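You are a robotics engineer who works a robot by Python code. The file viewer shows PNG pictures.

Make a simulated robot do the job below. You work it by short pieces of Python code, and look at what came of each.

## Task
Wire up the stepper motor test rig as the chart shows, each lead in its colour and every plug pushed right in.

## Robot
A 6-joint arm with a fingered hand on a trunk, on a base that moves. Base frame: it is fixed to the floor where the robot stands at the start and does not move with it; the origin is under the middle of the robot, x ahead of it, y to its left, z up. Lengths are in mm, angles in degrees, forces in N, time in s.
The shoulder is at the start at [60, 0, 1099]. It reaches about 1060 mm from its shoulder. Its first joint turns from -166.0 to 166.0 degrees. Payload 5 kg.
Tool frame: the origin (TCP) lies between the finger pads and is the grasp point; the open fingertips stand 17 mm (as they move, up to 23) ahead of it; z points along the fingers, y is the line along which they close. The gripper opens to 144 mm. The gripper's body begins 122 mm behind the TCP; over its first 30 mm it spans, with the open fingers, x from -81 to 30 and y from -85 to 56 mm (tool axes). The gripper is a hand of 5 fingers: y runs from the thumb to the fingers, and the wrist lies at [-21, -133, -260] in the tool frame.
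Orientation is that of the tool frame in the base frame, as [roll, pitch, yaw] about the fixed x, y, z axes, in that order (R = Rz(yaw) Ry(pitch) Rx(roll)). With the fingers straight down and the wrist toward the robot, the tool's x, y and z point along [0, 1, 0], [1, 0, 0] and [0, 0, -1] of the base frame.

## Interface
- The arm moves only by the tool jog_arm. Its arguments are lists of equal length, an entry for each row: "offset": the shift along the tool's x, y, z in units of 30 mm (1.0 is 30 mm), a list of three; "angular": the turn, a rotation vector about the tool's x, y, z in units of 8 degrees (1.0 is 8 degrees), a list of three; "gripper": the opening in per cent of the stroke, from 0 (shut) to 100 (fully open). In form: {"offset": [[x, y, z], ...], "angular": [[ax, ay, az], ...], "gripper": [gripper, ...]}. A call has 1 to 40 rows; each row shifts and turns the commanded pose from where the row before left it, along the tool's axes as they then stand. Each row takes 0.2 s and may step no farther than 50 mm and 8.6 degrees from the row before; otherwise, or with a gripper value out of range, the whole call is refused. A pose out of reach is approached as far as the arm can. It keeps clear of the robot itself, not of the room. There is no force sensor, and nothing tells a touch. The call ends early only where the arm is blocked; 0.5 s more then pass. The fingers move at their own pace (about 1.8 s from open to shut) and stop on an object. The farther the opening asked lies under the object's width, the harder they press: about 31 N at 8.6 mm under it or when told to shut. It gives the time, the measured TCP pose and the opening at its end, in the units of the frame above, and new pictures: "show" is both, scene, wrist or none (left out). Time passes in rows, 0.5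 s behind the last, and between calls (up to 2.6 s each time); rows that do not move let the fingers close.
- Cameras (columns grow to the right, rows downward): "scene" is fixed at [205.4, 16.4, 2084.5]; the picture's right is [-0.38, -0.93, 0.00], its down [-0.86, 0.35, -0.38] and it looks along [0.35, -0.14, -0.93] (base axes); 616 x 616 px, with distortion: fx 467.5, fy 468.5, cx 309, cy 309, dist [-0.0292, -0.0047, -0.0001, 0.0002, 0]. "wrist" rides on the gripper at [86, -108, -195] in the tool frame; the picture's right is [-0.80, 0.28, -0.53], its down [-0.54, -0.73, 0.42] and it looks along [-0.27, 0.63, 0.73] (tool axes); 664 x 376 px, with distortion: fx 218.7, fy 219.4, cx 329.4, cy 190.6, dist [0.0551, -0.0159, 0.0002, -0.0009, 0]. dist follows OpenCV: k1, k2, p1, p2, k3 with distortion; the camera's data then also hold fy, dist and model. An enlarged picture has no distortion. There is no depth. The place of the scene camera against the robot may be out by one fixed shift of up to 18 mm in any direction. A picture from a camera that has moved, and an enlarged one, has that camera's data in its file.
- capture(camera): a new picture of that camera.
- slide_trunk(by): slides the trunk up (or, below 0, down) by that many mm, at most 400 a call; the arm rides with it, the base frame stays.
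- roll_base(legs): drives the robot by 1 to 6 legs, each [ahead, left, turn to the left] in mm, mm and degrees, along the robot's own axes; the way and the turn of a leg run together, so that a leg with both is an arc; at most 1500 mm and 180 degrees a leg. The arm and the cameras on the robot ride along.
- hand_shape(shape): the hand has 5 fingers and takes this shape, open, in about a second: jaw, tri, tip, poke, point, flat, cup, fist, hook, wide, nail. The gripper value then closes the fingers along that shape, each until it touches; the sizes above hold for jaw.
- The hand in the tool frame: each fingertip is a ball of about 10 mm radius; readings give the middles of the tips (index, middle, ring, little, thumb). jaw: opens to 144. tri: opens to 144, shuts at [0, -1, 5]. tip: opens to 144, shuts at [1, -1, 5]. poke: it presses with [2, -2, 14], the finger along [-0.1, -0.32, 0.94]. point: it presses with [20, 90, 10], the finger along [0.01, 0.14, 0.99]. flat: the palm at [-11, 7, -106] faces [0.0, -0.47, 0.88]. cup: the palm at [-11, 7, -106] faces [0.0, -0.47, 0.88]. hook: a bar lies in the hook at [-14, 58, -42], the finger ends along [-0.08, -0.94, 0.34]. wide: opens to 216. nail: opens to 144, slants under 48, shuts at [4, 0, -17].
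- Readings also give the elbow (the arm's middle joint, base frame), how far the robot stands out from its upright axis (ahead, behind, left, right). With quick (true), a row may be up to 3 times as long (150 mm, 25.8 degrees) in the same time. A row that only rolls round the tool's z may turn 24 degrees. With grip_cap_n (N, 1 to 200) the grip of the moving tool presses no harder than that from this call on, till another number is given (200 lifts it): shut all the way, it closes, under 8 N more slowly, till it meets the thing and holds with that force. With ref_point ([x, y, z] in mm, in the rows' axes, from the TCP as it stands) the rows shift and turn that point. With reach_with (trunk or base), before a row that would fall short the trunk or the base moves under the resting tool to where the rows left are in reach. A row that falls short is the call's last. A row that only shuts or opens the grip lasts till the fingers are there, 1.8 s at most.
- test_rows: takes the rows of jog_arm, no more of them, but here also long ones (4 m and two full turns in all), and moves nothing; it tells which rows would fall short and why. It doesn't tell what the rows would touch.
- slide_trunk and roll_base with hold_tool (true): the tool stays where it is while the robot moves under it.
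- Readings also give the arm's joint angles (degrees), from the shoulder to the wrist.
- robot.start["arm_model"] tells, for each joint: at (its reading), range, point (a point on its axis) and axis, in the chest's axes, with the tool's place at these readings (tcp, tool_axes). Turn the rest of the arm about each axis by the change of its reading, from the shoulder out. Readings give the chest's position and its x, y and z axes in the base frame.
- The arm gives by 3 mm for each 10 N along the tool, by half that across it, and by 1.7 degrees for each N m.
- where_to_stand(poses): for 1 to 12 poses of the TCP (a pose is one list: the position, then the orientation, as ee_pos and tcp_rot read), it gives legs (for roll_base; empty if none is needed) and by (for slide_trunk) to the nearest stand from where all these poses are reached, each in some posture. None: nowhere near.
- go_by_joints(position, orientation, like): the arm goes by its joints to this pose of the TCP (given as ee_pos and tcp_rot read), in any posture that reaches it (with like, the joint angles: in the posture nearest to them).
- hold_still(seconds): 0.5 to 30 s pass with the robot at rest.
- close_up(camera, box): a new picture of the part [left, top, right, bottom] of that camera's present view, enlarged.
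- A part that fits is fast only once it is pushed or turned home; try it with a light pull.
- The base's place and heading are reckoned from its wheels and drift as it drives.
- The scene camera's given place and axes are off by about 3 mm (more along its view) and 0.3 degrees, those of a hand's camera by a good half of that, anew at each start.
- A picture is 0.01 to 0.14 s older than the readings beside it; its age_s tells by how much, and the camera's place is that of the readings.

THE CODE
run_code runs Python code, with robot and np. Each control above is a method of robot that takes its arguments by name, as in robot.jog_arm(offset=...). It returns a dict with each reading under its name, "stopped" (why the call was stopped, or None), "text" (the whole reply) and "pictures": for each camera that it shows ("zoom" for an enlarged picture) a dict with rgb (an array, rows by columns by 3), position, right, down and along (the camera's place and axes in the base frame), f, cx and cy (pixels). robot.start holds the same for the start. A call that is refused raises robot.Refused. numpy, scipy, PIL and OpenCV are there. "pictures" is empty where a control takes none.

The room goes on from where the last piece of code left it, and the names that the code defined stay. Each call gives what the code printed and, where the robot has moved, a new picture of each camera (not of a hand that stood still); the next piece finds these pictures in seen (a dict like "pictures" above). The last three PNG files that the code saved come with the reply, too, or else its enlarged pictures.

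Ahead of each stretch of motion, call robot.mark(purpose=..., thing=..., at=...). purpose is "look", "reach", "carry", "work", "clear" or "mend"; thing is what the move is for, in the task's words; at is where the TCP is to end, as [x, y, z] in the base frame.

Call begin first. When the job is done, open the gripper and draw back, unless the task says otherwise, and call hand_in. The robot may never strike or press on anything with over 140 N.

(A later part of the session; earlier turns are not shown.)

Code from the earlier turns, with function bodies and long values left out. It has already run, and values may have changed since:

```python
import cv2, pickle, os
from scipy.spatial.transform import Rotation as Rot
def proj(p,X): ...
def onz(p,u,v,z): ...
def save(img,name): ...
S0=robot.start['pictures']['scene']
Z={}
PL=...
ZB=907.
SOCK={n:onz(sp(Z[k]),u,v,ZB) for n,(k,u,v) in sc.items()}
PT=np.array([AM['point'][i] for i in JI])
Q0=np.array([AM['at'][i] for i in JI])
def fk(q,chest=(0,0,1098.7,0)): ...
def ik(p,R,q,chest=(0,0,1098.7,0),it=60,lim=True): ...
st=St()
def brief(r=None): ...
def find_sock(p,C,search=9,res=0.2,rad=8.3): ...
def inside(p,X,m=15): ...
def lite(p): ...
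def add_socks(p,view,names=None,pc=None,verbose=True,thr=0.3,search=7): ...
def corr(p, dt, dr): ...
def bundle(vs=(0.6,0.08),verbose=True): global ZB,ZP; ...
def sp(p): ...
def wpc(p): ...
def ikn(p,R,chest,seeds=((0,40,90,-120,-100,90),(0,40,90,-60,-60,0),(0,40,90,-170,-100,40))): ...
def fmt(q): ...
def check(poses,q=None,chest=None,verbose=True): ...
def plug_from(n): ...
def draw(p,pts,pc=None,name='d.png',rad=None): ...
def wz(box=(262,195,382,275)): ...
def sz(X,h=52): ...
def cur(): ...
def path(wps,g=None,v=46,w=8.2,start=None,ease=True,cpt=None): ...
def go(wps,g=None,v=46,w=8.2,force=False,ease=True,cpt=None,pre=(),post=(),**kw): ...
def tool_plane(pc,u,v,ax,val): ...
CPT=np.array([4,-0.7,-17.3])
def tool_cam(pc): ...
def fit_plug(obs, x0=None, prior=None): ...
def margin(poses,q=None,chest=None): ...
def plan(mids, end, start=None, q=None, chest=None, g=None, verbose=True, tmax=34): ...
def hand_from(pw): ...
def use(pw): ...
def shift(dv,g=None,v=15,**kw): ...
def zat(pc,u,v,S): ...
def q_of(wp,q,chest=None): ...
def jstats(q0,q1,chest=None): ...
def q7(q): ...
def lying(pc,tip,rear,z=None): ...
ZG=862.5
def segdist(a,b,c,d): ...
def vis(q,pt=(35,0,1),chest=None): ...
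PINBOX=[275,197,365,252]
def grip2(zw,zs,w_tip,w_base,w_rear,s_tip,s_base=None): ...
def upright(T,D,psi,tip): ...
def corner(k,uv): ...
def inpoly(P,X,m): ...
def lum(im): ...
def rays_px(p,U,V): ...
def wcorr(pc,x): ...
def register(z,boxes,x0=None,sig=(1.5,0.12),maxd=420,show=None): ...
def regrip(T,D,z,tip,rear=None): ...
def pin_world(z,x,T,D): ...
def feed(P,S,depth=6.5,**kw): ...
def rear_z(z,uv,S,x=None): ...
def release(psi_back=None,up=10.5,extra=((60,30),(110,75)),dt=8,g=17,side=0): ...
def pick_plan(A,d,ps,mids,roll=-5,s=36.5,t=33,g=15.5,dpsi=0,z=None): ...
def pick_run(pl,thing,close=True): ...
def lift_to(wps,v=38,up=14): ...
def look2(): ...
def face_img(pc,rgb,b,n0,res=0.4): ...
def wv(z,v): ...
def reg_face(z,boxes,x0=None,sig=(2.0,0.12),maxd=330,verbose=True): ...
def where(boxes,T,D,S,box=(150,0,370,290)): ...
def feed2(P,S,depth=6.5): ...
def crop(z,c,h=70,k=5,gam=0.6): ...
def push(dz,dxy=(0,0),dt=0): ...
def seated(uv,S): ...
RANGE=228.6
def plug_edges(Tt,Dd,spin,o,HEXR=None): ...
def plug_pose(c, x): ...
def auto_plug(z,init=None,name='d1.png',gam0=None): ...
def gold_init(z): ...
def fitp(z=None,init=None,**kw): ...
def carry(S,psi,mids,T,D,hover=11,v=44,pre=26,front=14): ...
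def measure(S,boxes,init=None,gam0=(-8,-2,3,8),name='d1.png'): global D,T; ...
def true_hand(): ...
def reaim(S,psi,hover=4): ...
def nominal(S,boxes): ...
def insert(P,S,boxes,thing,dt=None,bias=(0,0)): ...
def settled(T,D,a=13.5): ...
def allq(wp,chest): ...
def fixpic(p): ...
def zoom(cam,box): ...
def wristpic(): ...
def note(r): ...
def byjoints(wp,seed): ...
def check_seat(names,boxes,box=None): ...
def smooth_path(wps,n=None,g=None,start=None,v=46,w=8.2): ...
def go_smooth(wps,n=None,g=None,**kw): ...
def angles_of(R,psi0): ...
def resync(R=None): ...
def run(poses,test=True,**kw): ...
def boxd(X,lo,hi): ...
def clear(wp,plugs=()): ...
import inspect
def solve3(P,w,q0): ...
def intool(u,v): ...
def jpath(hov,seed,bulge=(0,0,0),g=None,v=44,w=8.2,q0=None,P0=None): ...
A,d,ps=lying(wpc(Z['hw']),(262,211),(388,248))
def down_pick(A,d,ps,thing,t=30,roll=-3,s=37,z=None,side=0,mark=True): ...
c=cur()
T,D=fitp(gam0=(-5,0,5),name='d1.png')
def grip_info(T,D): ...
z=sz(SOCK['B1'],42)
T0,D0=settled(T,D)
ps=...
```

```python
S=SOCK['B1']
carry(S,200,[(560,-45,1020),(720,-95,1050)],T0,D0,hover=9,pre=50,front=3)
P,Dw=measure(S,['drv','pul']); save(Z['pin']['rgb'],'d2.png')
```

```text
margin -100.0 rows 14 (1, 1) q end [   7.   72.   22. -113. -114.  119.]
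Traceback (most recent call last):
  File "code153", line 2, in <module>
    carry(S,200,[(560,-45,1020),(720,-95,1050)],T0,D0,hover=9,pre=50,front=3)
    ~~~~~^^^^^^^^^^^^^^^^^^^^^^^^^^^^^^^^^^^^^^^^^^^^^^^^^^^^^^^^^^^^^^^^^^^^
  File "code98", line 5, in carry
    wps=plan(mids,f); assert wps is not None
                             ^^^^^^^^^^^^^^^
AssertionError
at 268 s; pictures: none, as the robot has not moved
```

```python
carry(S,200,[(515,-28,990,179,-8,0),(610,-58,1040,187,-48,0),(735,-95,1040,196,-72,0)],T0,D0,hover=9,pre=50,front=3)
P,Dw=measure(S,['drv','pul']); save(Z['pin']['rgb'],'d2.png')
```

```text
margin -100.0 rows 16 (1, 1) q end [   7.   73.   22. -114. -113.  119.]
Traceback (most recent call last):
  File "code154", line 1, in <module>
    carry(S,200,[(515,-28,990,179,-8,0),(610,-58,1040,187,-48,0),(735,-95,1040,196,-72,0)],T0,D0,hover=9,pre=50,front=3)
    ~~~~~^^^^^^^^^^^^^^^^^^^^^^^^^^^^^^^^^^^^^^^^^^^^^^^^^^^^^^^^^^^^^^^^^^^^^^^^^^^^^^^^^^^^^^^^^^^^^^^^^^^^^^^^^^^^^^^
  File "code98", line 5, in carry
    wps=plan(mids,f); assert wps is not None
                             ^^^^^^^^^^^^^^^
AssertionError
at 268 s; pictures: none, as the robot has not moved
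```

```python
for w in [(515,-28,990,179,-8,0),(610,-58,1040,187,-48,0),(735,-95,1040,196,-72,0),(809,-111,995,200,-76.5,0),(812,-110,945,200,-76.5,0)]:
    print(w,allq(w,st.chest))
print(cur(),st.q)
```

```text
(515, -28, 990, 179, -8, 0) --
(610, -58, 1040, 187, -48, 0) --
(735, -95, 1040, 196, -72, 0) [34,-75,-104,71] [34,40,104,-174]
(809, -111, 995, 200, -76.5, 0) [31,-68,-107,64] [30,44,107,176]
(812, -110, 945, 200, -76.5, 0) [47,-69,-104,52] [47,46,104,166]
[456.99  -8.89 912.5  173.88  24.    -2.  ] [  27.1   34.9   97.1 -120.  -102.8   97.1]
at 268 s; pictures: none, as the robot has not moved
```

```python
print(st.chest)
poses,_=path([(515,-28,990,179,-8,0),(610,-58,1040,187,-48,0),(735,-95,1040,196,-72,0)])
q=st.q.copy()
for p,R,g in poses:
    q,e=ik(p,R,q,st.chest,lim=False); print((p+R@CPT).round(),np.round(angles_of(R,180)),q.round(),round(e,2),(p+R@np.array([-21,-133,-260])).round())
```

```text
(np.float64(0.6), np.float64(97.3), np.float64(1099.2), np.float64(0.04010703910834209))
[464. -11. 925.] [174.  20.  -2.] [   7.   86.   -3. -104. -129.  134.] 183.32 [ 556. -159. 1141.]
[476. -15. 945.] [176.  12.  -1.] [   7.   81.   -3. -105. -127.  132.] 170.47 [ 542. -157. 1175.]
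[490. -20. 964.] [177.   5.  -0.] [   7.   76.   -3. -106. -126.  130.] 157.61 [ 528. -156. 1203.]
[504. -25. 980.] [178.  -3.  -0.] [   7.   72.   -3. -106. -124.  127.] 144.25 [ 513. -158. 1224.]
[520. -30. 994.] [179. -10.   0.] [   7.   68.   -3. -106. -122.  125.] 129.94 [ 500. -162. 1237.]
[ 535.  -34. 1007.] [181. -18.  -0.] [   7.   64.   -3. -105. -120.  122.] 114.7 [ 486. -167. 1246.]
[ 550.  -39. 1019.] [182. -25.  -0.] [   8.   60.   -3. -103. -119.  120.] 98.7 [ 474. -174. 1249.]
[ 567.  -45. 1030.] [183. -33.  -0.] [   9.   57.   -3. -101. -117.  117.] 81.92 [ 465. -183. 1247.]
[ 586.  -51. 1037.] [185. -40.  -0.] [  11.   54.   -3.  -98. -116.  114.] 64.11 [ 461. -195. 1238.]
[ 609.  -58. 1040.] [187. -48.  -0.] [  13.   52.   -3.  -94. -114.  110.] 44.84 [ 463. -209. 1222.]
[ 638.  -67. 1040.] [189. -55.  -0.] [  15.   51.   -3.  -89. -113.  105.] 26.02 [ 477. -227. 1200.]
[ 675.  -78. 1040.] [192. -62.  -0.] [  19.   36.   23.  -86. -104.   86.] 6.91 [ 504. -249. 1175.]
[ 716.  -90. 1040.] [195. -69.  -0.] [  23.   33.   29.  -78. -104.   76.] 0.0 [ 539. -273. 1150.]
[ 735.  -95. 1040.] [196. -72.  -0.] [  24.   31.   34.  -75. -104.   71.] 0.01 [ 557. -284. 1139.]
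at 268 s; pictures: none, as the robot has not moved
```

```python
am=robot.start['arm_model']; print({k:(v if k!='joints' else '...') for k,v in am.items()})
import builtins
def gl(f,seen=None):
    return sorted(n for n in f.__code__.co_names if n in globals() and not callable(globals()[n]) and not inspect.ismodule(globals()[n]))
allg=set()
for n,f in list(globals().items()):
    if inspect.isfunction(f) and f.__code__.co_filename.startswith('code'):
        allg|=set(gl(f))
        for c_ in f.__code__.co_consts:
            if inspect.iscode(c_): allg|={m for m in c_.co_names if m in globals() and not callable(globals()[m]) and not inspect.ismodule(globals()[m])}
print(sorted(allg))
```

```text
{'at': [92.61, 3.63, 0.0, 93.23, 4.42, 104.01, -128.81], 'range': [[-164.0, 164.0], [-84.0, 118.0], [0.0, 0.0], [2.0, 147.0], [-164.0, 164.0], [-164.0, 164.0], [-172.0, 172.0]], 'point': [[60.3, 0.7, -171.4], [60.3, 0.8, 0.2], [60.1, -5.8, 106.1], [57.7, -60.3, 350.8], [51.5, -195.1, 374.1], [38.9, -471.9, 341.0], [81.0, -471.9, 285.1]], 'axis': [[-0.0003, -0.0008, -1.0], [0.999, -0.0455, -0.0003], [0.0, 0.0, 0.0], [0.999, -0.0455, -0.0003], [-0.0452, -0.9919, -0.1187], [0.8395, -0.5433, 0.0067], [0.6015, -0.001, -0.7989]], 'slides': [False, False, False, False, False, False, False], 'tcp': [172.2, -450.8, 80.7], 'tool_axes': [[0.0006, 1.0, -0.0007], [1.0, -0.0006, -0.0004], [-0.0004, -0.0007, -1.0]]}
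['AX', 'BOX', 'BOXP', 'C0', 'CAL', 'CB', 'CPT', 'D', 'FBOX', 'FREF', 'FRONT', 'HANDPTS', 'HS', 'JI', 'M0', 'OBS', 'OFF', 'PINBOX', 'PL', 'PT', 'Q0', 'R', 'R0', 'RANGE', 'RNG', 'ROWN', 'ROWY', 'Rh', 'S0', 'SOCK', 'T', 'T0', 'TIP', 'VSIG', 'X', 'Y', 'Z', 'ZB', 'ZG', 'ZP', 'ZT', 'c_', 'g', 'n_', 'p', 'pc', 'ph', 'q', 'robot', 'rs', 'st', 't', 'x', 'xf']
at 268 s; pictures: none, as the robot has not moved
```

```python
Ts,Ds=T0,D0
T0=np.array(am['tcp'],float); t_,R_,_,_=fk(st.q,st.chest); print(t_-st.mp, np.degrees(Rot.from_matrix(R_@st.mR.T).as_rotvec()), PT[0],Q0)
print(q_of(cur(),st.q),st.q)
```

```text
[-0.11  2.76  1.  ] [-0.1   0.01  0.05] [  60.3    0.7 -171.4] [  92.61    3.63   93.23    4.42  104.01 -128.81]
[  27.35   35.08   97.2  -119.95 -102.77   96.61] [  27.1   34.9   97.1 -120.  -102.8   97.1]
at 268 s; pictures: none, as the robot has not moved
```

```python
carry(S,200,[(560,-45,1020),(720,-95,1045)],Ts,Ds,hover=9,pre=50,front=3)
P,Dw=measure(S,['drv','pul']); save(Z['pin']['rgb'],'d2.png')
```

```text
margin 23.5 rows 14 (1, 1) q end [  36.   61.   57.  -67. -106.   14.]
rows 20 ok True maxerr 0.0 min [  28.   23.   55. -120. -106.   10.] max [ 36.  66.  97. -67. -93.  94.] end [  35.   66.   55.  -67. -105.   10.] sing 71 maxstep 8
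t 273.8 stop None pos [828.8, -104.6, 944.4] err [ 0.52 -0.01 -0.53] rot err [ 0.07  0.02 -0.21] w 0.5 q [35.0, 66.0, 56.0, -68.0, -105.0, 10.0] tips [5.0, 8.8, -14.7] [2.5, -13.7, -17.5]
face [-0.05 -1.44  1.21  0.02  0.01  0.09] sd [0.07 0.07 0.14] ['drv ncc 0.87', 'pul ncc 0.97']
init [  0.24 168.   174.    28.  ]
plug fit px [173.33 176.8   28.69 -13.03 -28.68] others [(np.float64(1.14), np.float64(-13.0)), (np.float64(1.14), np.float64(-12.2)), (np.float64(1.07), np.float64(-11.9)), (np.float64(1.07), np.float64(-13.0)), (np.float64(0.97), np.float64(22.5))] 
 T [32.06  5.37  9.52] a 27.9 b 11.8 grip at 37.8
tip - socket [ 8.97  6.25 12.05] dir [ 0.16  0.28 -0.95] hand-cmd [ 1.07 -1.05 -1.18]
at 274 s; pictures: scene, wrist, d1.png, d2.png
```

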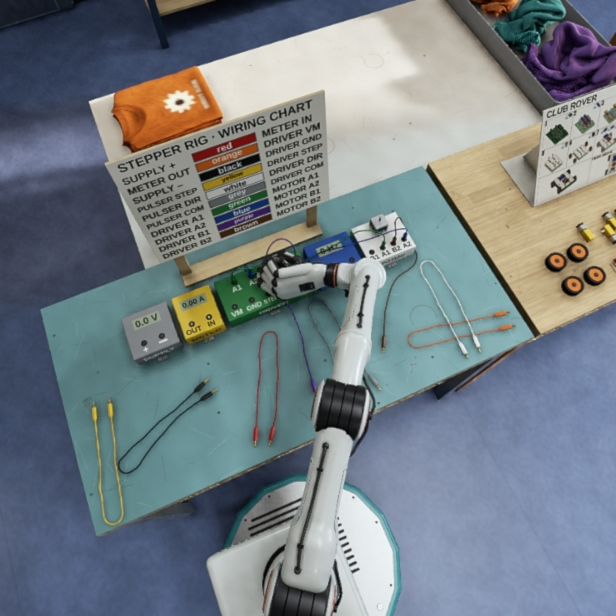

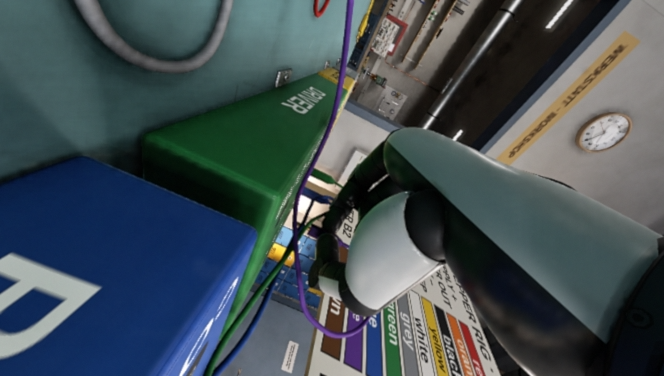

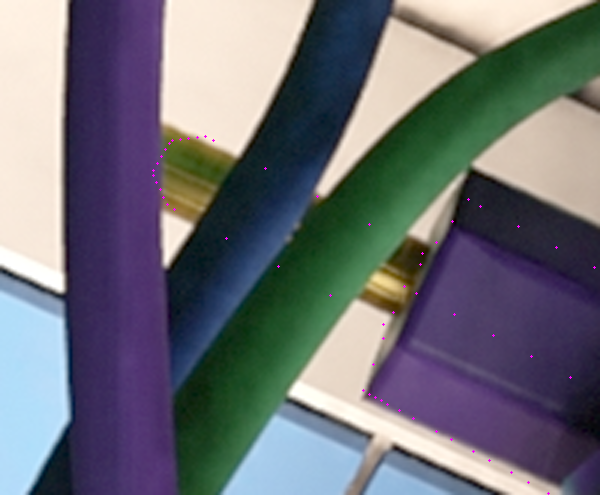

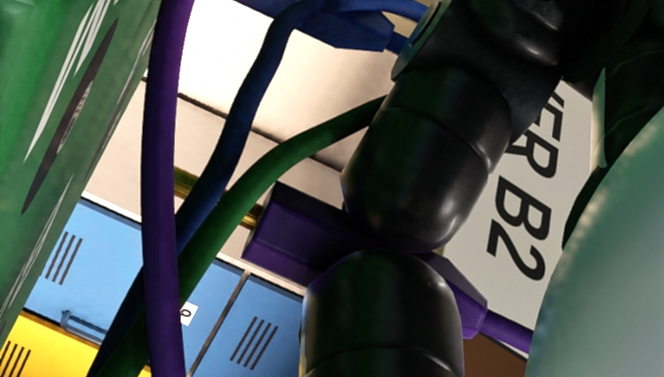

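```python
print(PINBOX,PL)
zz=Z['pin']['rgb']; a=(255*(zz[120:377,120:540]/255.)**0.55).astype(np.uint8); save(cv2.resize(a,None,fx=2.5,fy=2.5,interpolation=cv2.INTER_CUBIC),'d1.png')
```

```text
[275, 197, 365, 252] {'red1': ('s_red', (236.5, 486), (238, 447), (244.5, 363)), 'red2': ('s_red', (333.5, 488), (335, 449), (340, 366)), 'blk1': ('s_bb', (468.5, 110), (441, 135), (382, 188)), 'blk2': ('s_bb', (528.5, 174.5), (501, 199), (441, 254)), 'brn1': ('s_bb', (554, 410), (520, 397), (447, 367)), 'brn2': ('s_bb', (516, 502), (483, 490), (408, 458)), 'blu1': ('s_gb', (499, 177), (469, 187), (398, 215)), 'blu2': ('s_gb', (543, 256), (512, 266), (440, 294)), 'grn1': ('s_gb', (393.5, 513), (375, 481), (333, 410)), 'grn2': ('s_gb', (470, 466), (451, 435), (408, 367)), 'gry1': ('s_yg', (148.5, 261), (161, 227), (190, 153)), 'gry2': ('s_yg', (231, 278), (242, 243), (265, 168)), 'yel1': ('s_yg', (232.5, 335), (235, 368), (241, 447)), 'yel2': ('s_yg', (325.5, 313), (328, 346), (335, 425)), 'wht1': ('s_wo', (284.5, 494.5), (268, 462), (230, 394)), 'wht2': ('s_wo', (354.5, 458.5), (343, 425), (314, 354)), 'org1': ('s_wo', (537, 218.5), (509, 223), (435, 239)), 'org2': ('s_wo', (569.5, 297), (541, 302), (467, 319)), 'pur1': ('s_sup', (292, 20), (263, 35), (198, 72)), 'pur2': ('s_sup', (332, 82), (303, 98), (239, 139))}
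at 274 s; pictures: d1.png
```

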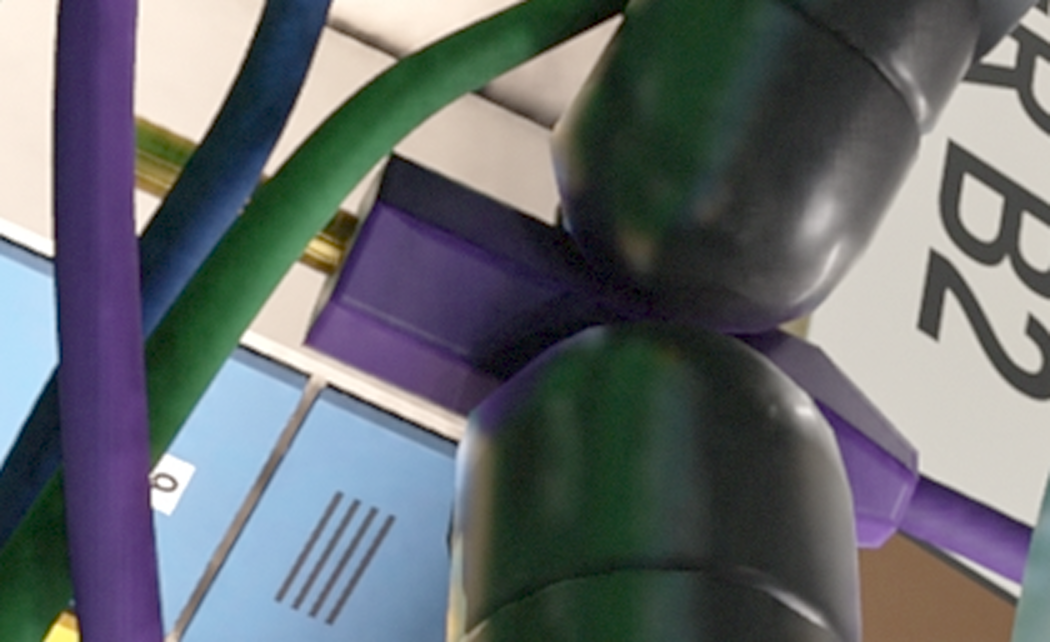

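```python
src=inspect.getsource(auto_plug)
src=src.replace("def auto_plug(z,init=None,name='d1.png',gam0=None):","def auto_plug(z,init=None,name='d1.png',gam0=None,mask=None):")
src=src.replace("    tt=np.linspace(0.08,0.92,12)","    MK=np.zeros(im.shape[:2],np.float32)\n    for pl_,th in (mask or []): cv2.polylines(MK,[np.array(pl_,np.int32)],False,1,th)\n    MK=gaussian_filter(MK,1.0)\n    tt=np.linspace(0.08,0.92,12)")
src=src.replace("        return (np.sqrt(m+1e-4).mean(1)*W).sum()-0.07*W.sum()","        mk=map_coordinates(MK,co,order=1).reshape(Q.shape[:2])\n        return ((np.sqrt(m+1e-4)*(1-mk)+0.17*mk).mean(1)*W).sum()-0.07*W.sum()")
exec(src); SRC_AUTO=src
def f25(pts): return [(120+u/2.5,120+v/2.5) for u,v in pts]
mask=[(f25([(95,0),(92,200),(105,400),(120,640)]),38),(f25([(300,0),(255,110),(190,220),(130,300),(0,500)]),29),(f25([(600,0),(420,85),(320,170),(230,290),(150,410)]),35)]
T,D=auto_plug(Z['pin'],init=(159,172,25.5),gam0=(-8,-3,2,6),mask=mask); grip_info(T,D)
P,Dw=pin_world(Z['pin'],st.xf,T,D); print(P-S,Dw)
```

```text
plug fit px [158.7  173.61  24.34   3.23  -1.57] others [(np.float64(2.19), np.float64(3.2)), (np.float64(2.19), np.float64(3.2)), (np.float64(2.19), np.float64(3.2)), (np.float64(2.19), np.float64(3.2)), (np.float64(2.19), np.float64(3.2))] 
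 T [36.46  0.02  1.21] a 14.8 b 0.4 grip at 36.1
axis at x=2: [ 2.   -0.24 -7.89] a 14.8 b 0.4 L 36.1
[ 2.21 -1.86  9.7 ] [ 0.02  0.02 -1.  ]
at 274 s; pictures: d1.png
```

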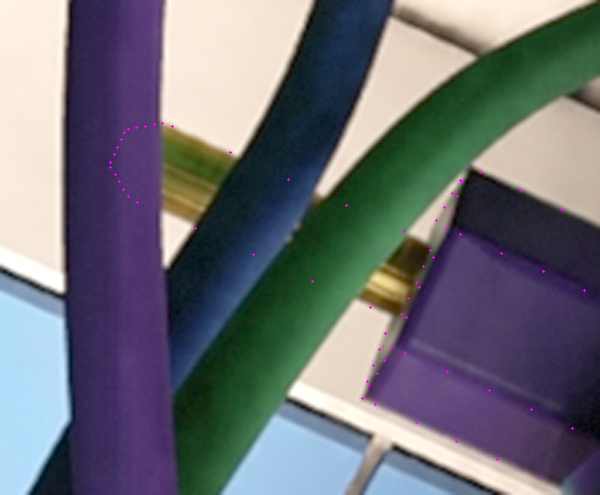

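```python
ok=insert(P,S,['drv','pul'],'purple lead'); print(ok)
zz=Z['pin']['rgb']; save((255*(zz/255.)**0.6).astype(np.uint8),'d1.png')
```

```text
t 275.5 stop None pos [826.8, -101.8, 929.1] err [0.73 0.93 0.37] rot err [ 0.19 -0.04 -0.22] w 0.1 q [35.0, 67.0, 56.0, -68.0, -105.0, 8.0] tips [4.9, 9.5, -14.4] [1.4, -12.9, -16.4]
nominal tip [ 0.27  1.01 -6.29] hand-cmd [ 1.01 -1.75  0.19]
t 277.9 stop None pos [827.4, -103.8, 915.8] err [ 1.49 -0.55  9.7 ] rot err [-0.03 -0.33 -0.28] w 0.1 q [35.0, 68.0, 54.0, -70.0, -103.0, 10.0] tips [5.2, 9.9, -14.1] [-0.7, -12.0, -16.3]
nominal tip [ -0.18  -0.08 -18.46] hand-cmd [ 2.42 -1.17 10.45]
rear px if home [496. 319.] 1 mm short [502. 322.] cam z 889
True
at 278 s; pictures: scene, wrist, d1.png
```

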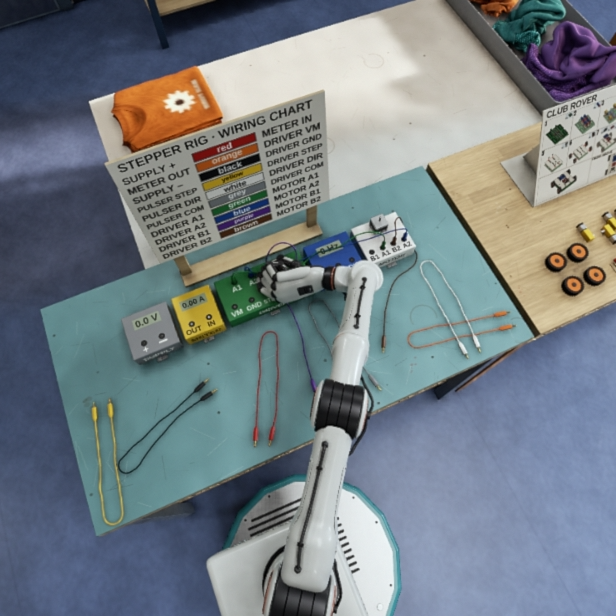

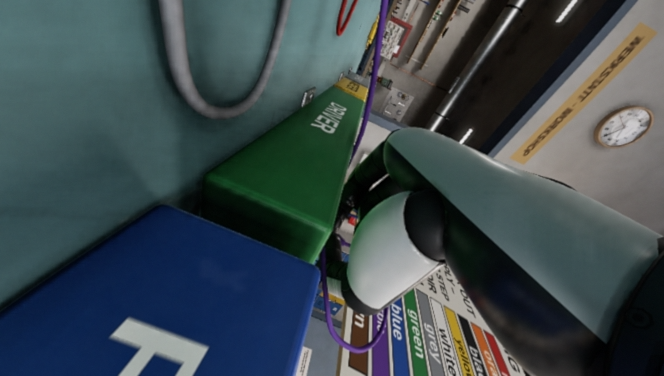

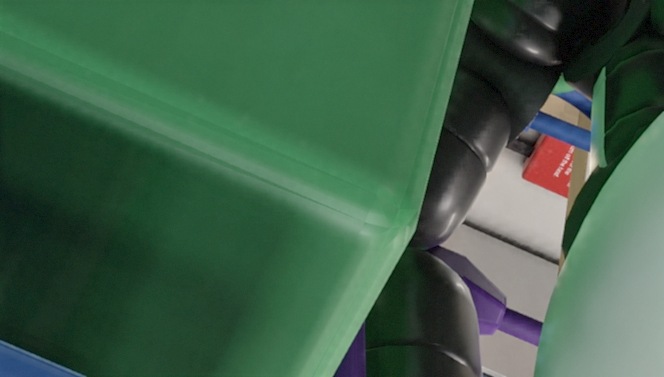

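```python
robot.mark(purpose='clear',thing='purple lead',at=[float(v) for v in st.p+[-100,-38,85]])
release(up=10); check_seat(['B1'],['drv','pul'])
z=sz(SOCK['B1'],42); save(z['rgb'],'d2.png')
```

```text
t 280.6 stop None pos [723.2, -142.4, 987.0] err [ 0.96 -1.42 -1.14] rot err [ 0.08  0.14 -0.03] w 26.0 q [42.0, 49.0, 73.0, -78.0, -108.0, 16.0] tips [3.4, 23.3, -16.0] [2.9, -23.5, -17.8]
at 281 s; pictures: scene, wrist, d1.png, d2.png
```

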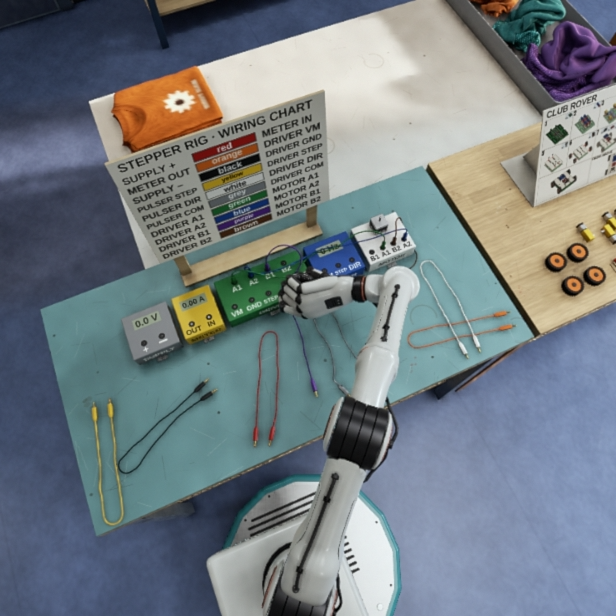

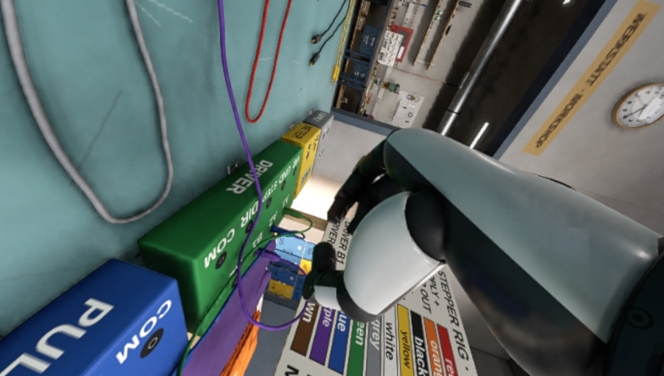

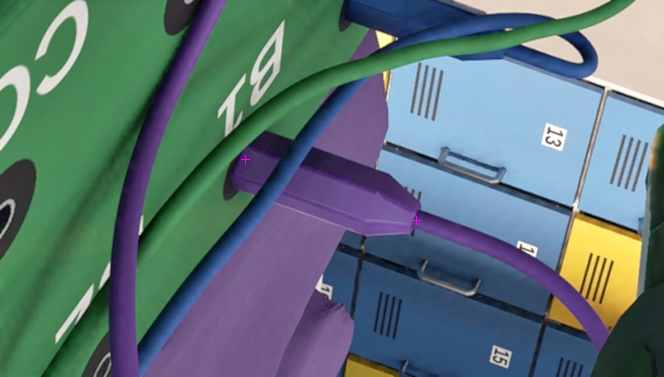

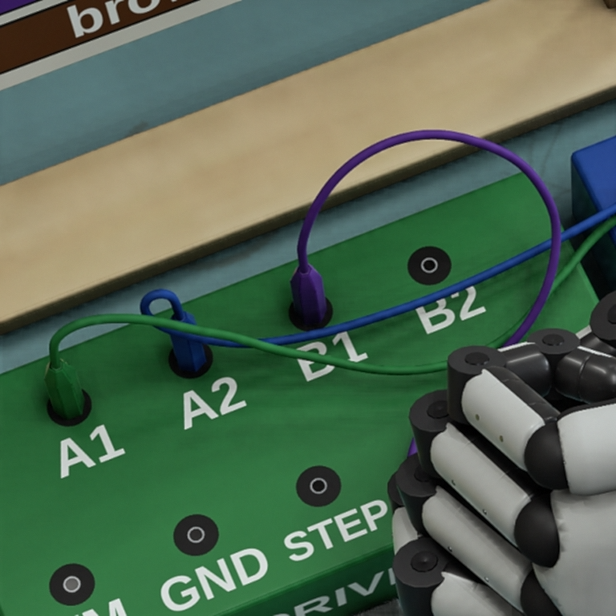

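```python
z=sz(np.array([450,-105,852]),40); save(z['rgb'],'d1.png')
z2=sz(SOCK['PDIR']+[20,-40,0],62); save(z2['rgb'],'d2.png')
```

```text
at 281 s; pictures: d1.png, d2.png
```

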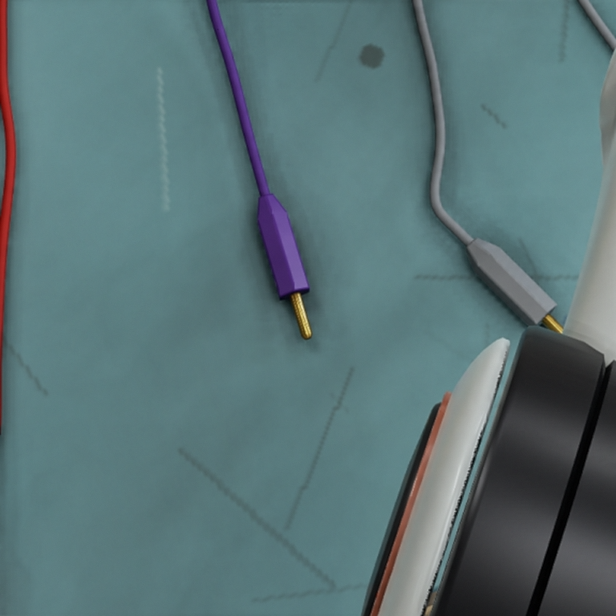

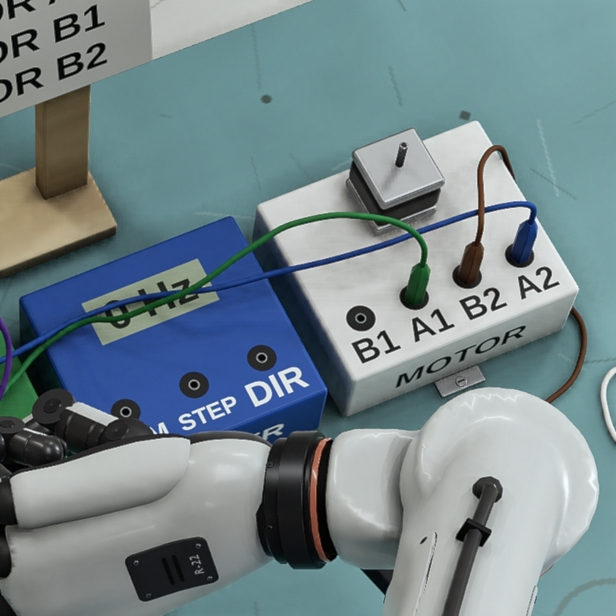

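```python
A,d,ps=lying(sp(z),(308,338),(266,194)); A=A+[-1.5,0.5,0]
pl=pick_plan(A,d,ps,[(590,-135,1000)],roll=-3,t=30,s=37); assert pl
pick_run(pl,'purple lead'); zz=Z['hw']['rgb']; save((255*(zz/255.)**0.7).astype(np.uint8),'d2.png')
```

```text
tip [ 439.05 -100.97  854.5 ] psi 173.6 len 52.6
margin 23.5 rows 14 (1, 1) q end [  34.   49.   77. -116. -121.  108.]
rows 19 ok True maxerr 0.0 min [  34.   32.   76. -118. -121.   18.] max [ 42.  53.  84. -81. -99. 108.] end [  34.   53.   76. -118. -117.  104.] sing 86 maxstep 8
t 286.2 stop None pos [468.8, -103.2, 846.1] err [-0.24  0.77  0.52] rot err [ 0.18 -0.27  0.  ] w 4.0 q [34.0, 52.0, 76.0, -118.0, -117.0, 104.0] tips [5.0, 9.6, -15.4] [3.5, -15.1, -17.7]
at 286 s; pictures: scene, wrist, d2.png
```

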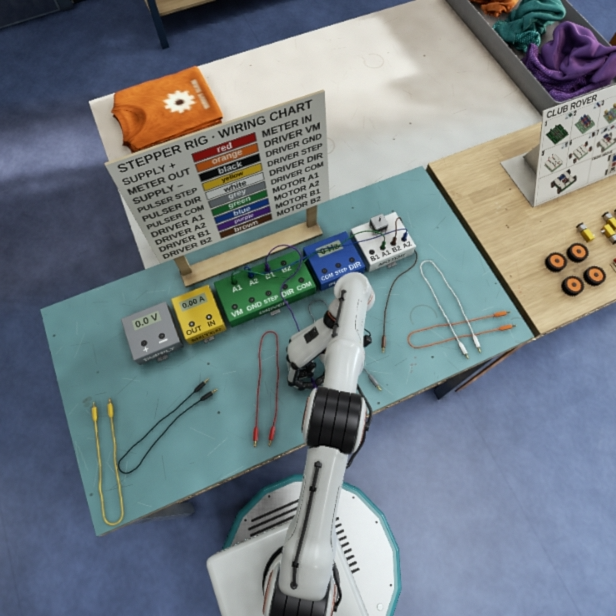

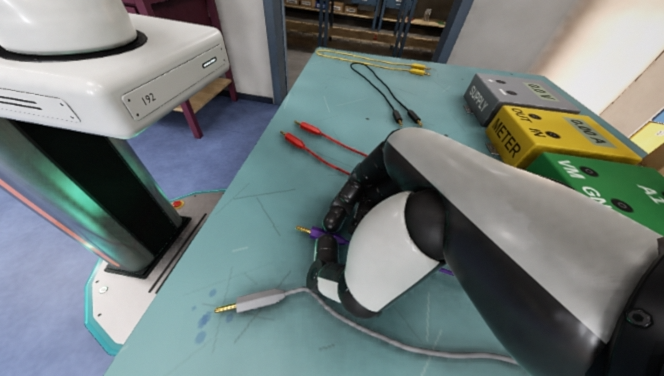

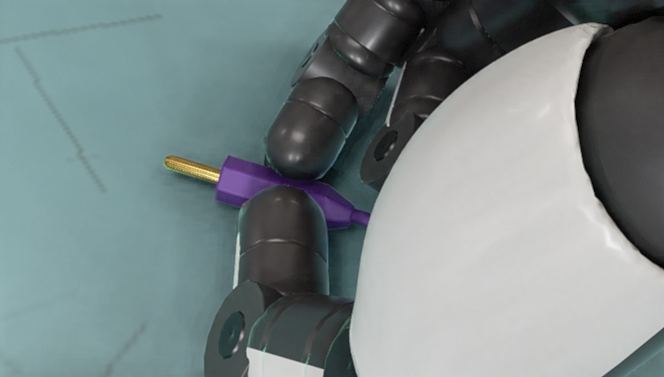

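```python
S=SOCK['MB1']; robot.mark(purpose='carry',thing='purple lead',at=[float(v) for v in S+[0,0,45]])
c=cur(); lift_to([[c[0]+8,c[1]-4,c[2]+50,c[3]-1,23,-2]],v=24)
Z['pin']=zoom('wrist',PINBOX); T,D=fitp(gam0=(-5,0,5),name='d1.png'); grip_info(T,D); Ts,Ds=settled(T,D)
for ps in (140,144,148,152):
    e=upright(Ts,Ds,ps,S+[0,0,-18]); print(ps,e.round(1),clear(e,('MA1','MB2','MA2')),allq(e,st.chest))
```

```text
rows 4 ok True maxerr 0.0 min [  34.   44.   76. -118. -118.  100.] max [  35.   52.   81. -117. -114.  105.] end [  35.   44.   81. -118. -114.  100.] sing 87 maxstep 4
t 287.5 stop None pos [480.7, -107.6, 894.9] err [ 1.57  0.83 -0.15] rot err [-0.13  0.23 -0.33] w 0.8 q [35.0, 44.0, 81.0, -118.0, -114.0, 101.0] tips [5.4, 9.8, -14.7] [4.0, -13.9, -16.4]
init [  0.9 164.  178.   22. ]
plug fit px [165.04 179.44  23.66   0.07  -4.27] others [(np.float64(2.14), np.float64(0.1)), (np.float64(2.14), np.float64(0.1)), (np.float64(2.14), np.float64(0.1)), (np.float64(2.13), np.float64(0.0)), (np.float64(2.13), np.float64(0.0))] 
 T [34.8   0.63  2.85] a 18.2 b 1.4 grip at 35.6
axis at x=2: [ 2.   -0.24 -7.92] a 18.2 b 1.4 L 35.6
140 [ 751.3 -400.4  917.1  140.   -76.5    0. ] {'pul': (6, 1), 'mot': (7, 0), 'table': (11, 21), 'MA1': (16, 4)} [82,-44,-61,-28] [82,103,61,120]
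144 [ 751.  -401.   917.1  144.   -76.5    0. ] {'pul': (6, 1), 'mot': (7, 0), 'table': (11, 21), 'MA1': (14, 4)} [79,-50,-64,-23] [79,96,64,122]
148 [ 750.7 -401.5  917.1  148.   -76.5    0. ] {'pul': (6, 1), 'mot': (7, 0), 'table': (11, 21), 'MA1': (13, 4)} [75,-54,-67,-18] [75,89,67,125]
152 [ 750.4 -402.1  917.1  152.   -76.5    0. ] {'pul': (6, 1), 'mot': (7, 0), 'table': (11, 21), 'MA1': (11, 4)} [71,-58,-71,-14] [71,82,71,127]
at 288 s; pictures: scene, wrist, d1.png
```

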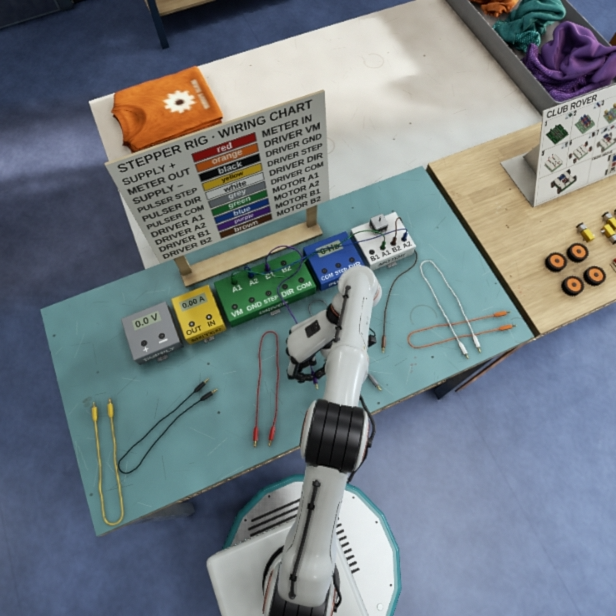

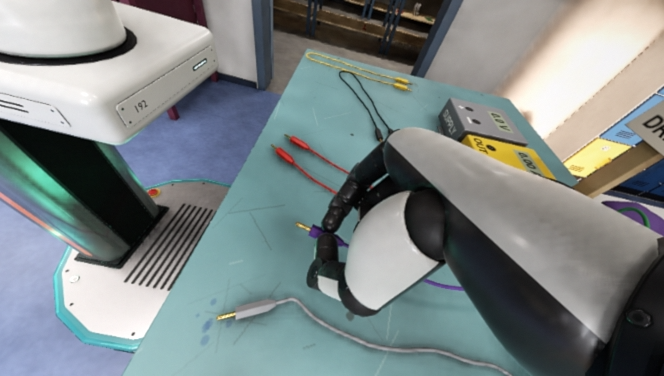

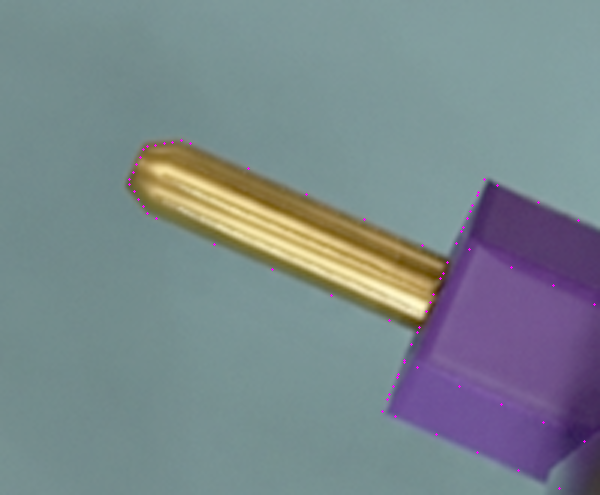

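```python
carry(S,149,[(560,-160,1060),(710,-250,1170),(808,-345,1100)],Ts,Ds,hover=9,pre=45,front=6)
P,Dw=measure(S,['pul','mot']); grip_info(T,D); save(Z['pin']['rgb'],'d2.png')
```

```text
margin 11.8 rows 17 (1, 1) q end [ 50.  51.  78. -59. -67. -12.]
rows 23 ok True maxerr 0.0 min [  36.   31.   47. -117. -113.  -15.] max [ 50.  56.  81. -57. -62.  99.] end [ 49.  56.  75. -57. -68. -15.] sing 58 maxstep 21
t 293.1 stop None pos [765.7, -411.9, 944.1] err [-0.21 -0.2   0.14] rot err [ 0.2   0.11 -0.01] w 1.4 q [49.0, 56.0, 75.0, -57.0, -68.0, -15.0] tips [4.9, 9.8, -15.9] [4.8, -13.7, -17.6]
face [ 0.4  -0.42  0.59  0.11  0.18  0.01] sd [0.04 0.14 0.09] ['pul ncc 0.99', 'mot ncc 0.98']
init [  0.74 171.   169.    22.  ]
plug fit px [172.24 160.06  28.71   4.39   0.96] others [(np.float64(2.23), np.float64(4.4)), (np.float64(2.23), np.float64(4.4)), (np.float64(2.23), np.float64(4.4)), (np.float64(2.23), np.float64(4.4)), (np.float64(2.23), np.float64(4.4))] 
 T [35.95  2.06 -0.65] a 12.0 b 3.7 grip at 34.8
tip - socket [ 1.26 -0.29 10.23] dir [ 0.    0.08 -1.  ] hand-cmd [ 0.2  -1.73  0.73]
axis at x=2: [ 2.   -0.2  -7.83] a 12.0 b 3.7 L 34.8
at 293 s; pictures: scene, wrist, d1.png, d2.png
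```

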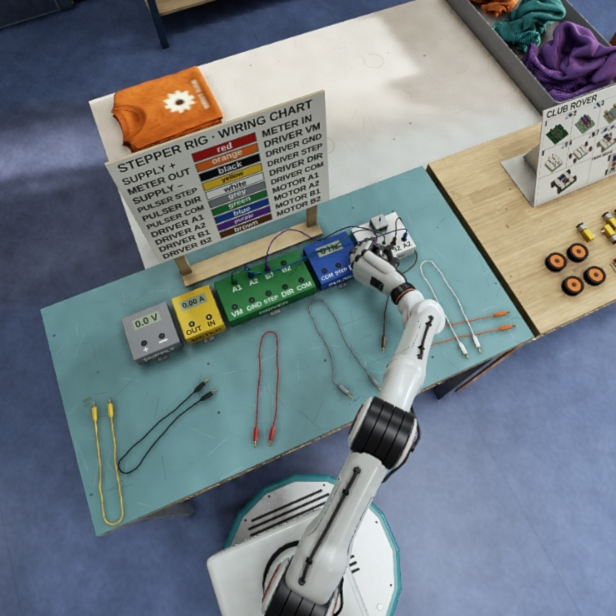

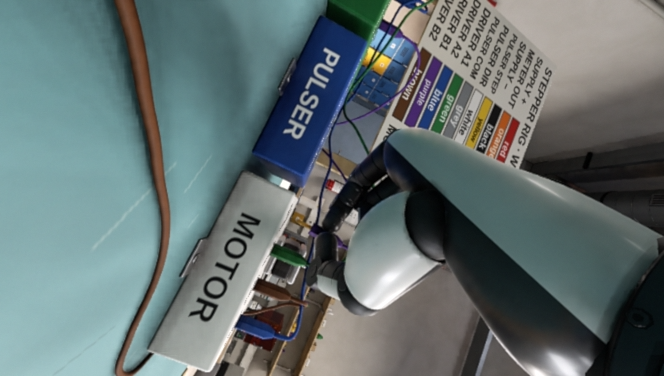

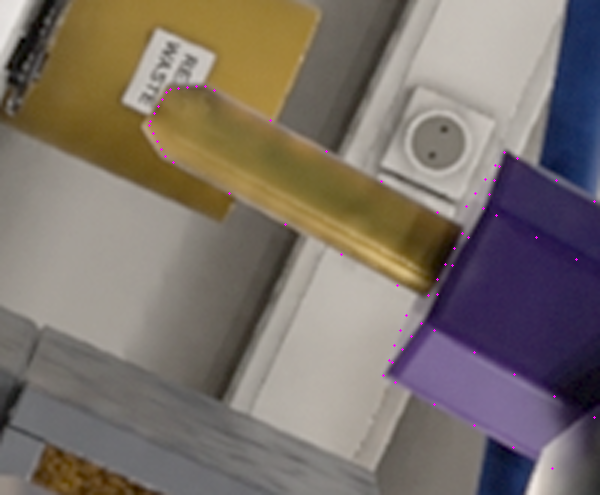

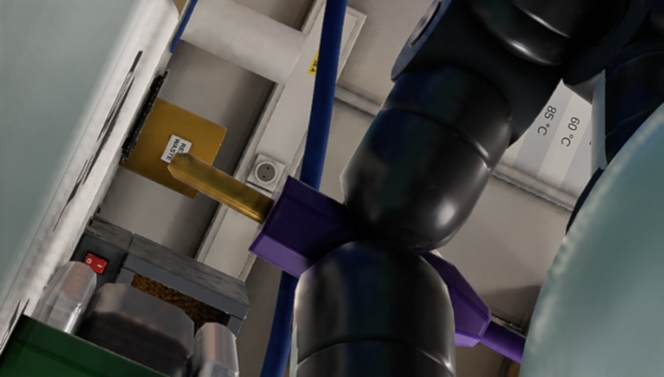

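```python
reaim(S,149,5); P,Dw=measure(S,['pul','mot'],init=tuple(st.fit[:3]))
```

```text
t 293.8 stop None pos [765.6, -408.7, 939.3] err [0.79 0.06 0.35] rot err [-0.22  0.04  0.02] w 1.3 q [49.0, 55.0, 77.0, -56.0, -66.0, -21.0] tips [4.9, 9.8, -15.9] [4.8, -13.7, -17.6]
face [-0.24 -0.18 -0.27 -0.02  0.05  0.02] sd [0.04 0.14 0.1 ] ['pul ncc 0.99', 'mot ncc 0.98']
plug fit px [172.26 158.9   28.85   4.56   1.16] others [(np.float64(2.21), np.float64(4.6)), (np.float64(2.21), np.float64(4.5)), (np.float64(2.21), np.float64(4.5)), (np.float64(2.21), np.float64(4.5)), (np.float64(2.21), np.float64(4.6))] 
 T [36.06  2.14 -0.79] a 11.7 b 3.8 grip at 34.9
tip - socket [0.31 0.9  4.76] dir [-0.  0. -1.] hand-cmd [ 1.34 -1.3   1.02]
at 294 s; pictures: scene, wrist, d1.png
```

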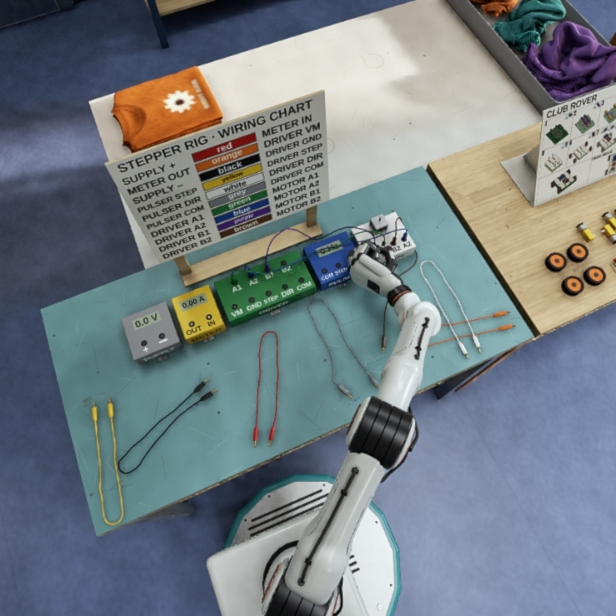

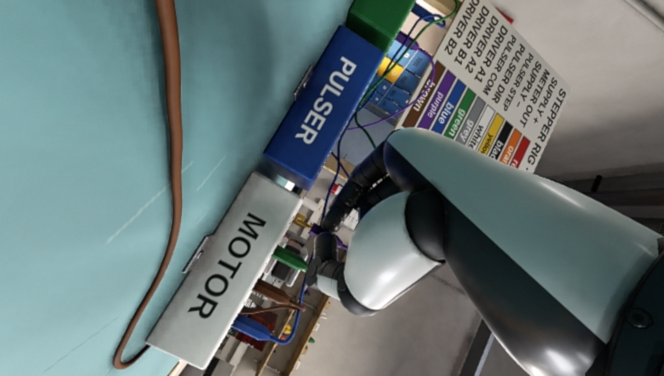

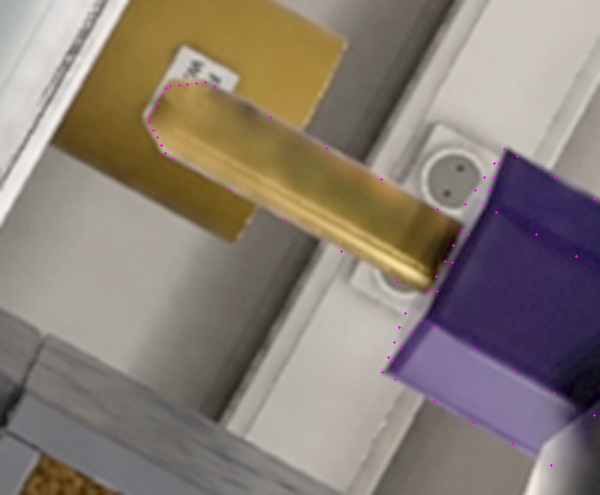

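```python
ok=insert(P,S,['pul','mot'],'purple lead'); print(ok)
zz=Z['pin']['rgb']; save((255*(zz/255.)**0.6).astype(np.uint8),'d1.png')
```

```text
t 295.1 stop None pos [763.7, -409.8, 933.8] err [-0.79 -0.14  6.1 ] rot err [-0.27 -0.16  0.11] w 0.0 q [49.0, 56.0, 76.0, -56.0, -66.0, -22.0] tips [5.2, 10.0, -15.3] [3.9, -13.1, -18.6]
nominal tip [-0.3  -0.13 -3.22] hand-cmd [-0.26 -0.74  3.69]
NOT ENTERED
False
at 296 s; pictures: scene, wrist, d1.png
```

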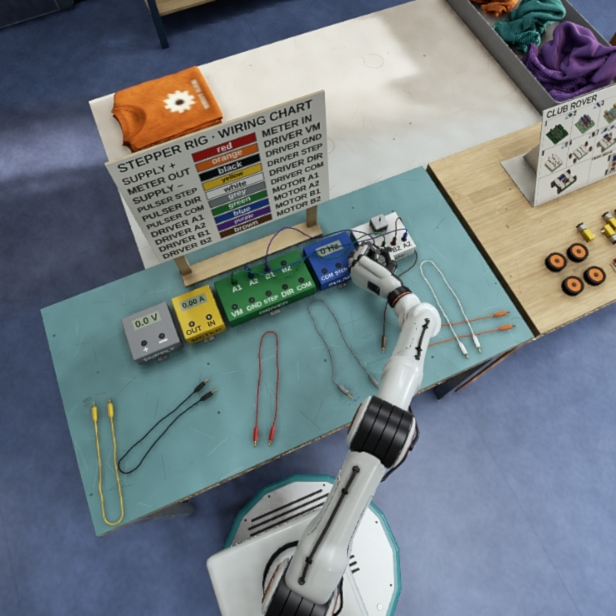

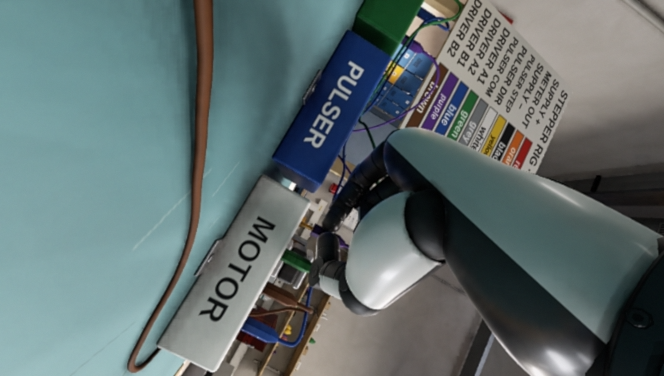

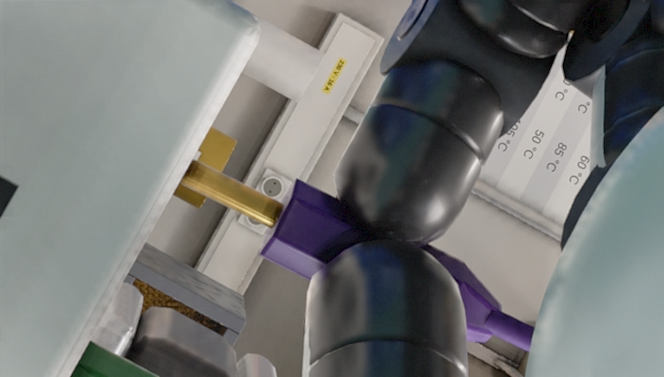

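```python
zs=sz(S,20); draw(zs,[S,SOCK['MA1']],sp(zs),'d2.png')
Tn,Dn=auto_plug(Z['pin'],init=(178,172,26),gam0=(-3,2,6,10),name='d1.png'); Pn,Dwn=pin_world(Z['pin'],st.xf,Tn,Dn); print(Pn-S,Dwn,st.xf)
pc=wcorr(wpc(Z['pin']),st.xf); print('cam',pc['position'],'view',(S-pc['position'])/np.linalg.norm(S-pc['position']))
print({k:SOCK[k].round(1) for k in ('MB1','MA1','MB2','MA2','PDIR','PSTEP','PCOM')}, RANGE)
print('earlier scene zoom:',onz(sp(z2),360,318,ZB),onz(sp(z2),262,357,ZB))
```

```text
plug fit px [180.27 168.59  25.98   4.7    0.96] others [(np.float64(1.95), np.float64(4.7)), (np.float64(1.95), np.float64(4.6)), (np.float64(1.94), np.float64(0.0)), (np.float64(1.94), np.float64(0.0)), (np.float64(1.85), np.float64(0.0))] 
 T [34.32  1.51 -0.71] a 13.3 b 1.4 grip at 33.4
[-0.19 -0.8  -1.5 ] [-0.   -0.05 -1.  ] [ 1.02 -0.59  0.93  0.19  0.19 -0.02]
cam [ 533.04 -396.85  895.22] view [ 1.   -0.04  0.02]
{'MB1': array([ 758.8, -405.5,  899.6]), 'MA1': array([ 759.8, -440.5,  899.6]), 'MB2': array([ 760.8, -475.5,  899.6]), 'MA2': array([ 761.8, -510.5,  899.6]), 'PDIR': array([ 757. , -341.3,  899.6]), 'PSTEP': array([ 755.7, -297.8,  899.6]), 'PCOM': array([ 754.5, -254.4,  899.6])} 228.6
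earlier scene zoom: [ 758.79 -405.26  899.55] [ 757.04 -341.68  899.55]
at 296 s; pictures: d2.png, d1.png
```

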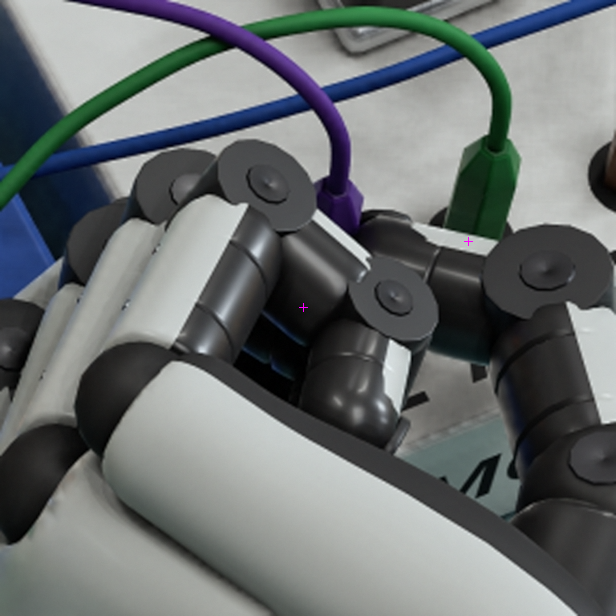

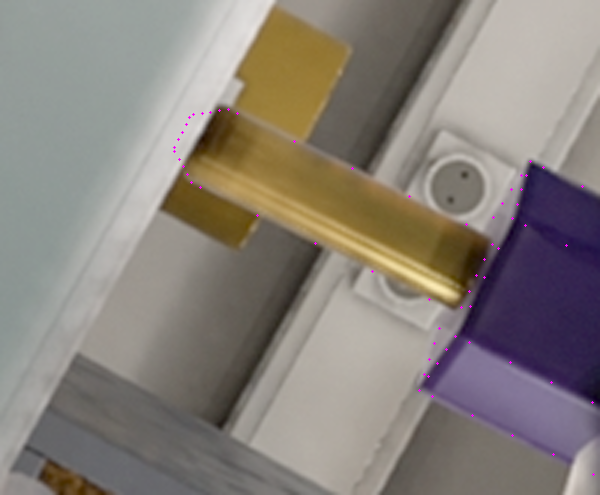

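```python
uv=proj(sp(S0),S+[0,-17,45])[0]; zs=zoom('scene',[uv[0]-9,uv[1]-9,uv[0]+9,uv[1]+9])
draw(zs,[S+[0,0,51],SOCK['MA1']+[0,0,36],Pn-52*Dwn],sp(zs),'d2.png'); print(proj(sp(zs),[S+[0,0,51],SOCK['MA1']+[0,0,36],Pn-52*Dwn,S+[1,0,51],S+[0,1,51],S+[0,0,52]]).round(1))
```

```text
[[231.1 322. ]
 [390.  296.2]
 [222.6 327.1]
 [228.8 317.5]
 [226.1 323.8]
 [231.8 319.2]]
at 296 s; pictures: d2.png
```

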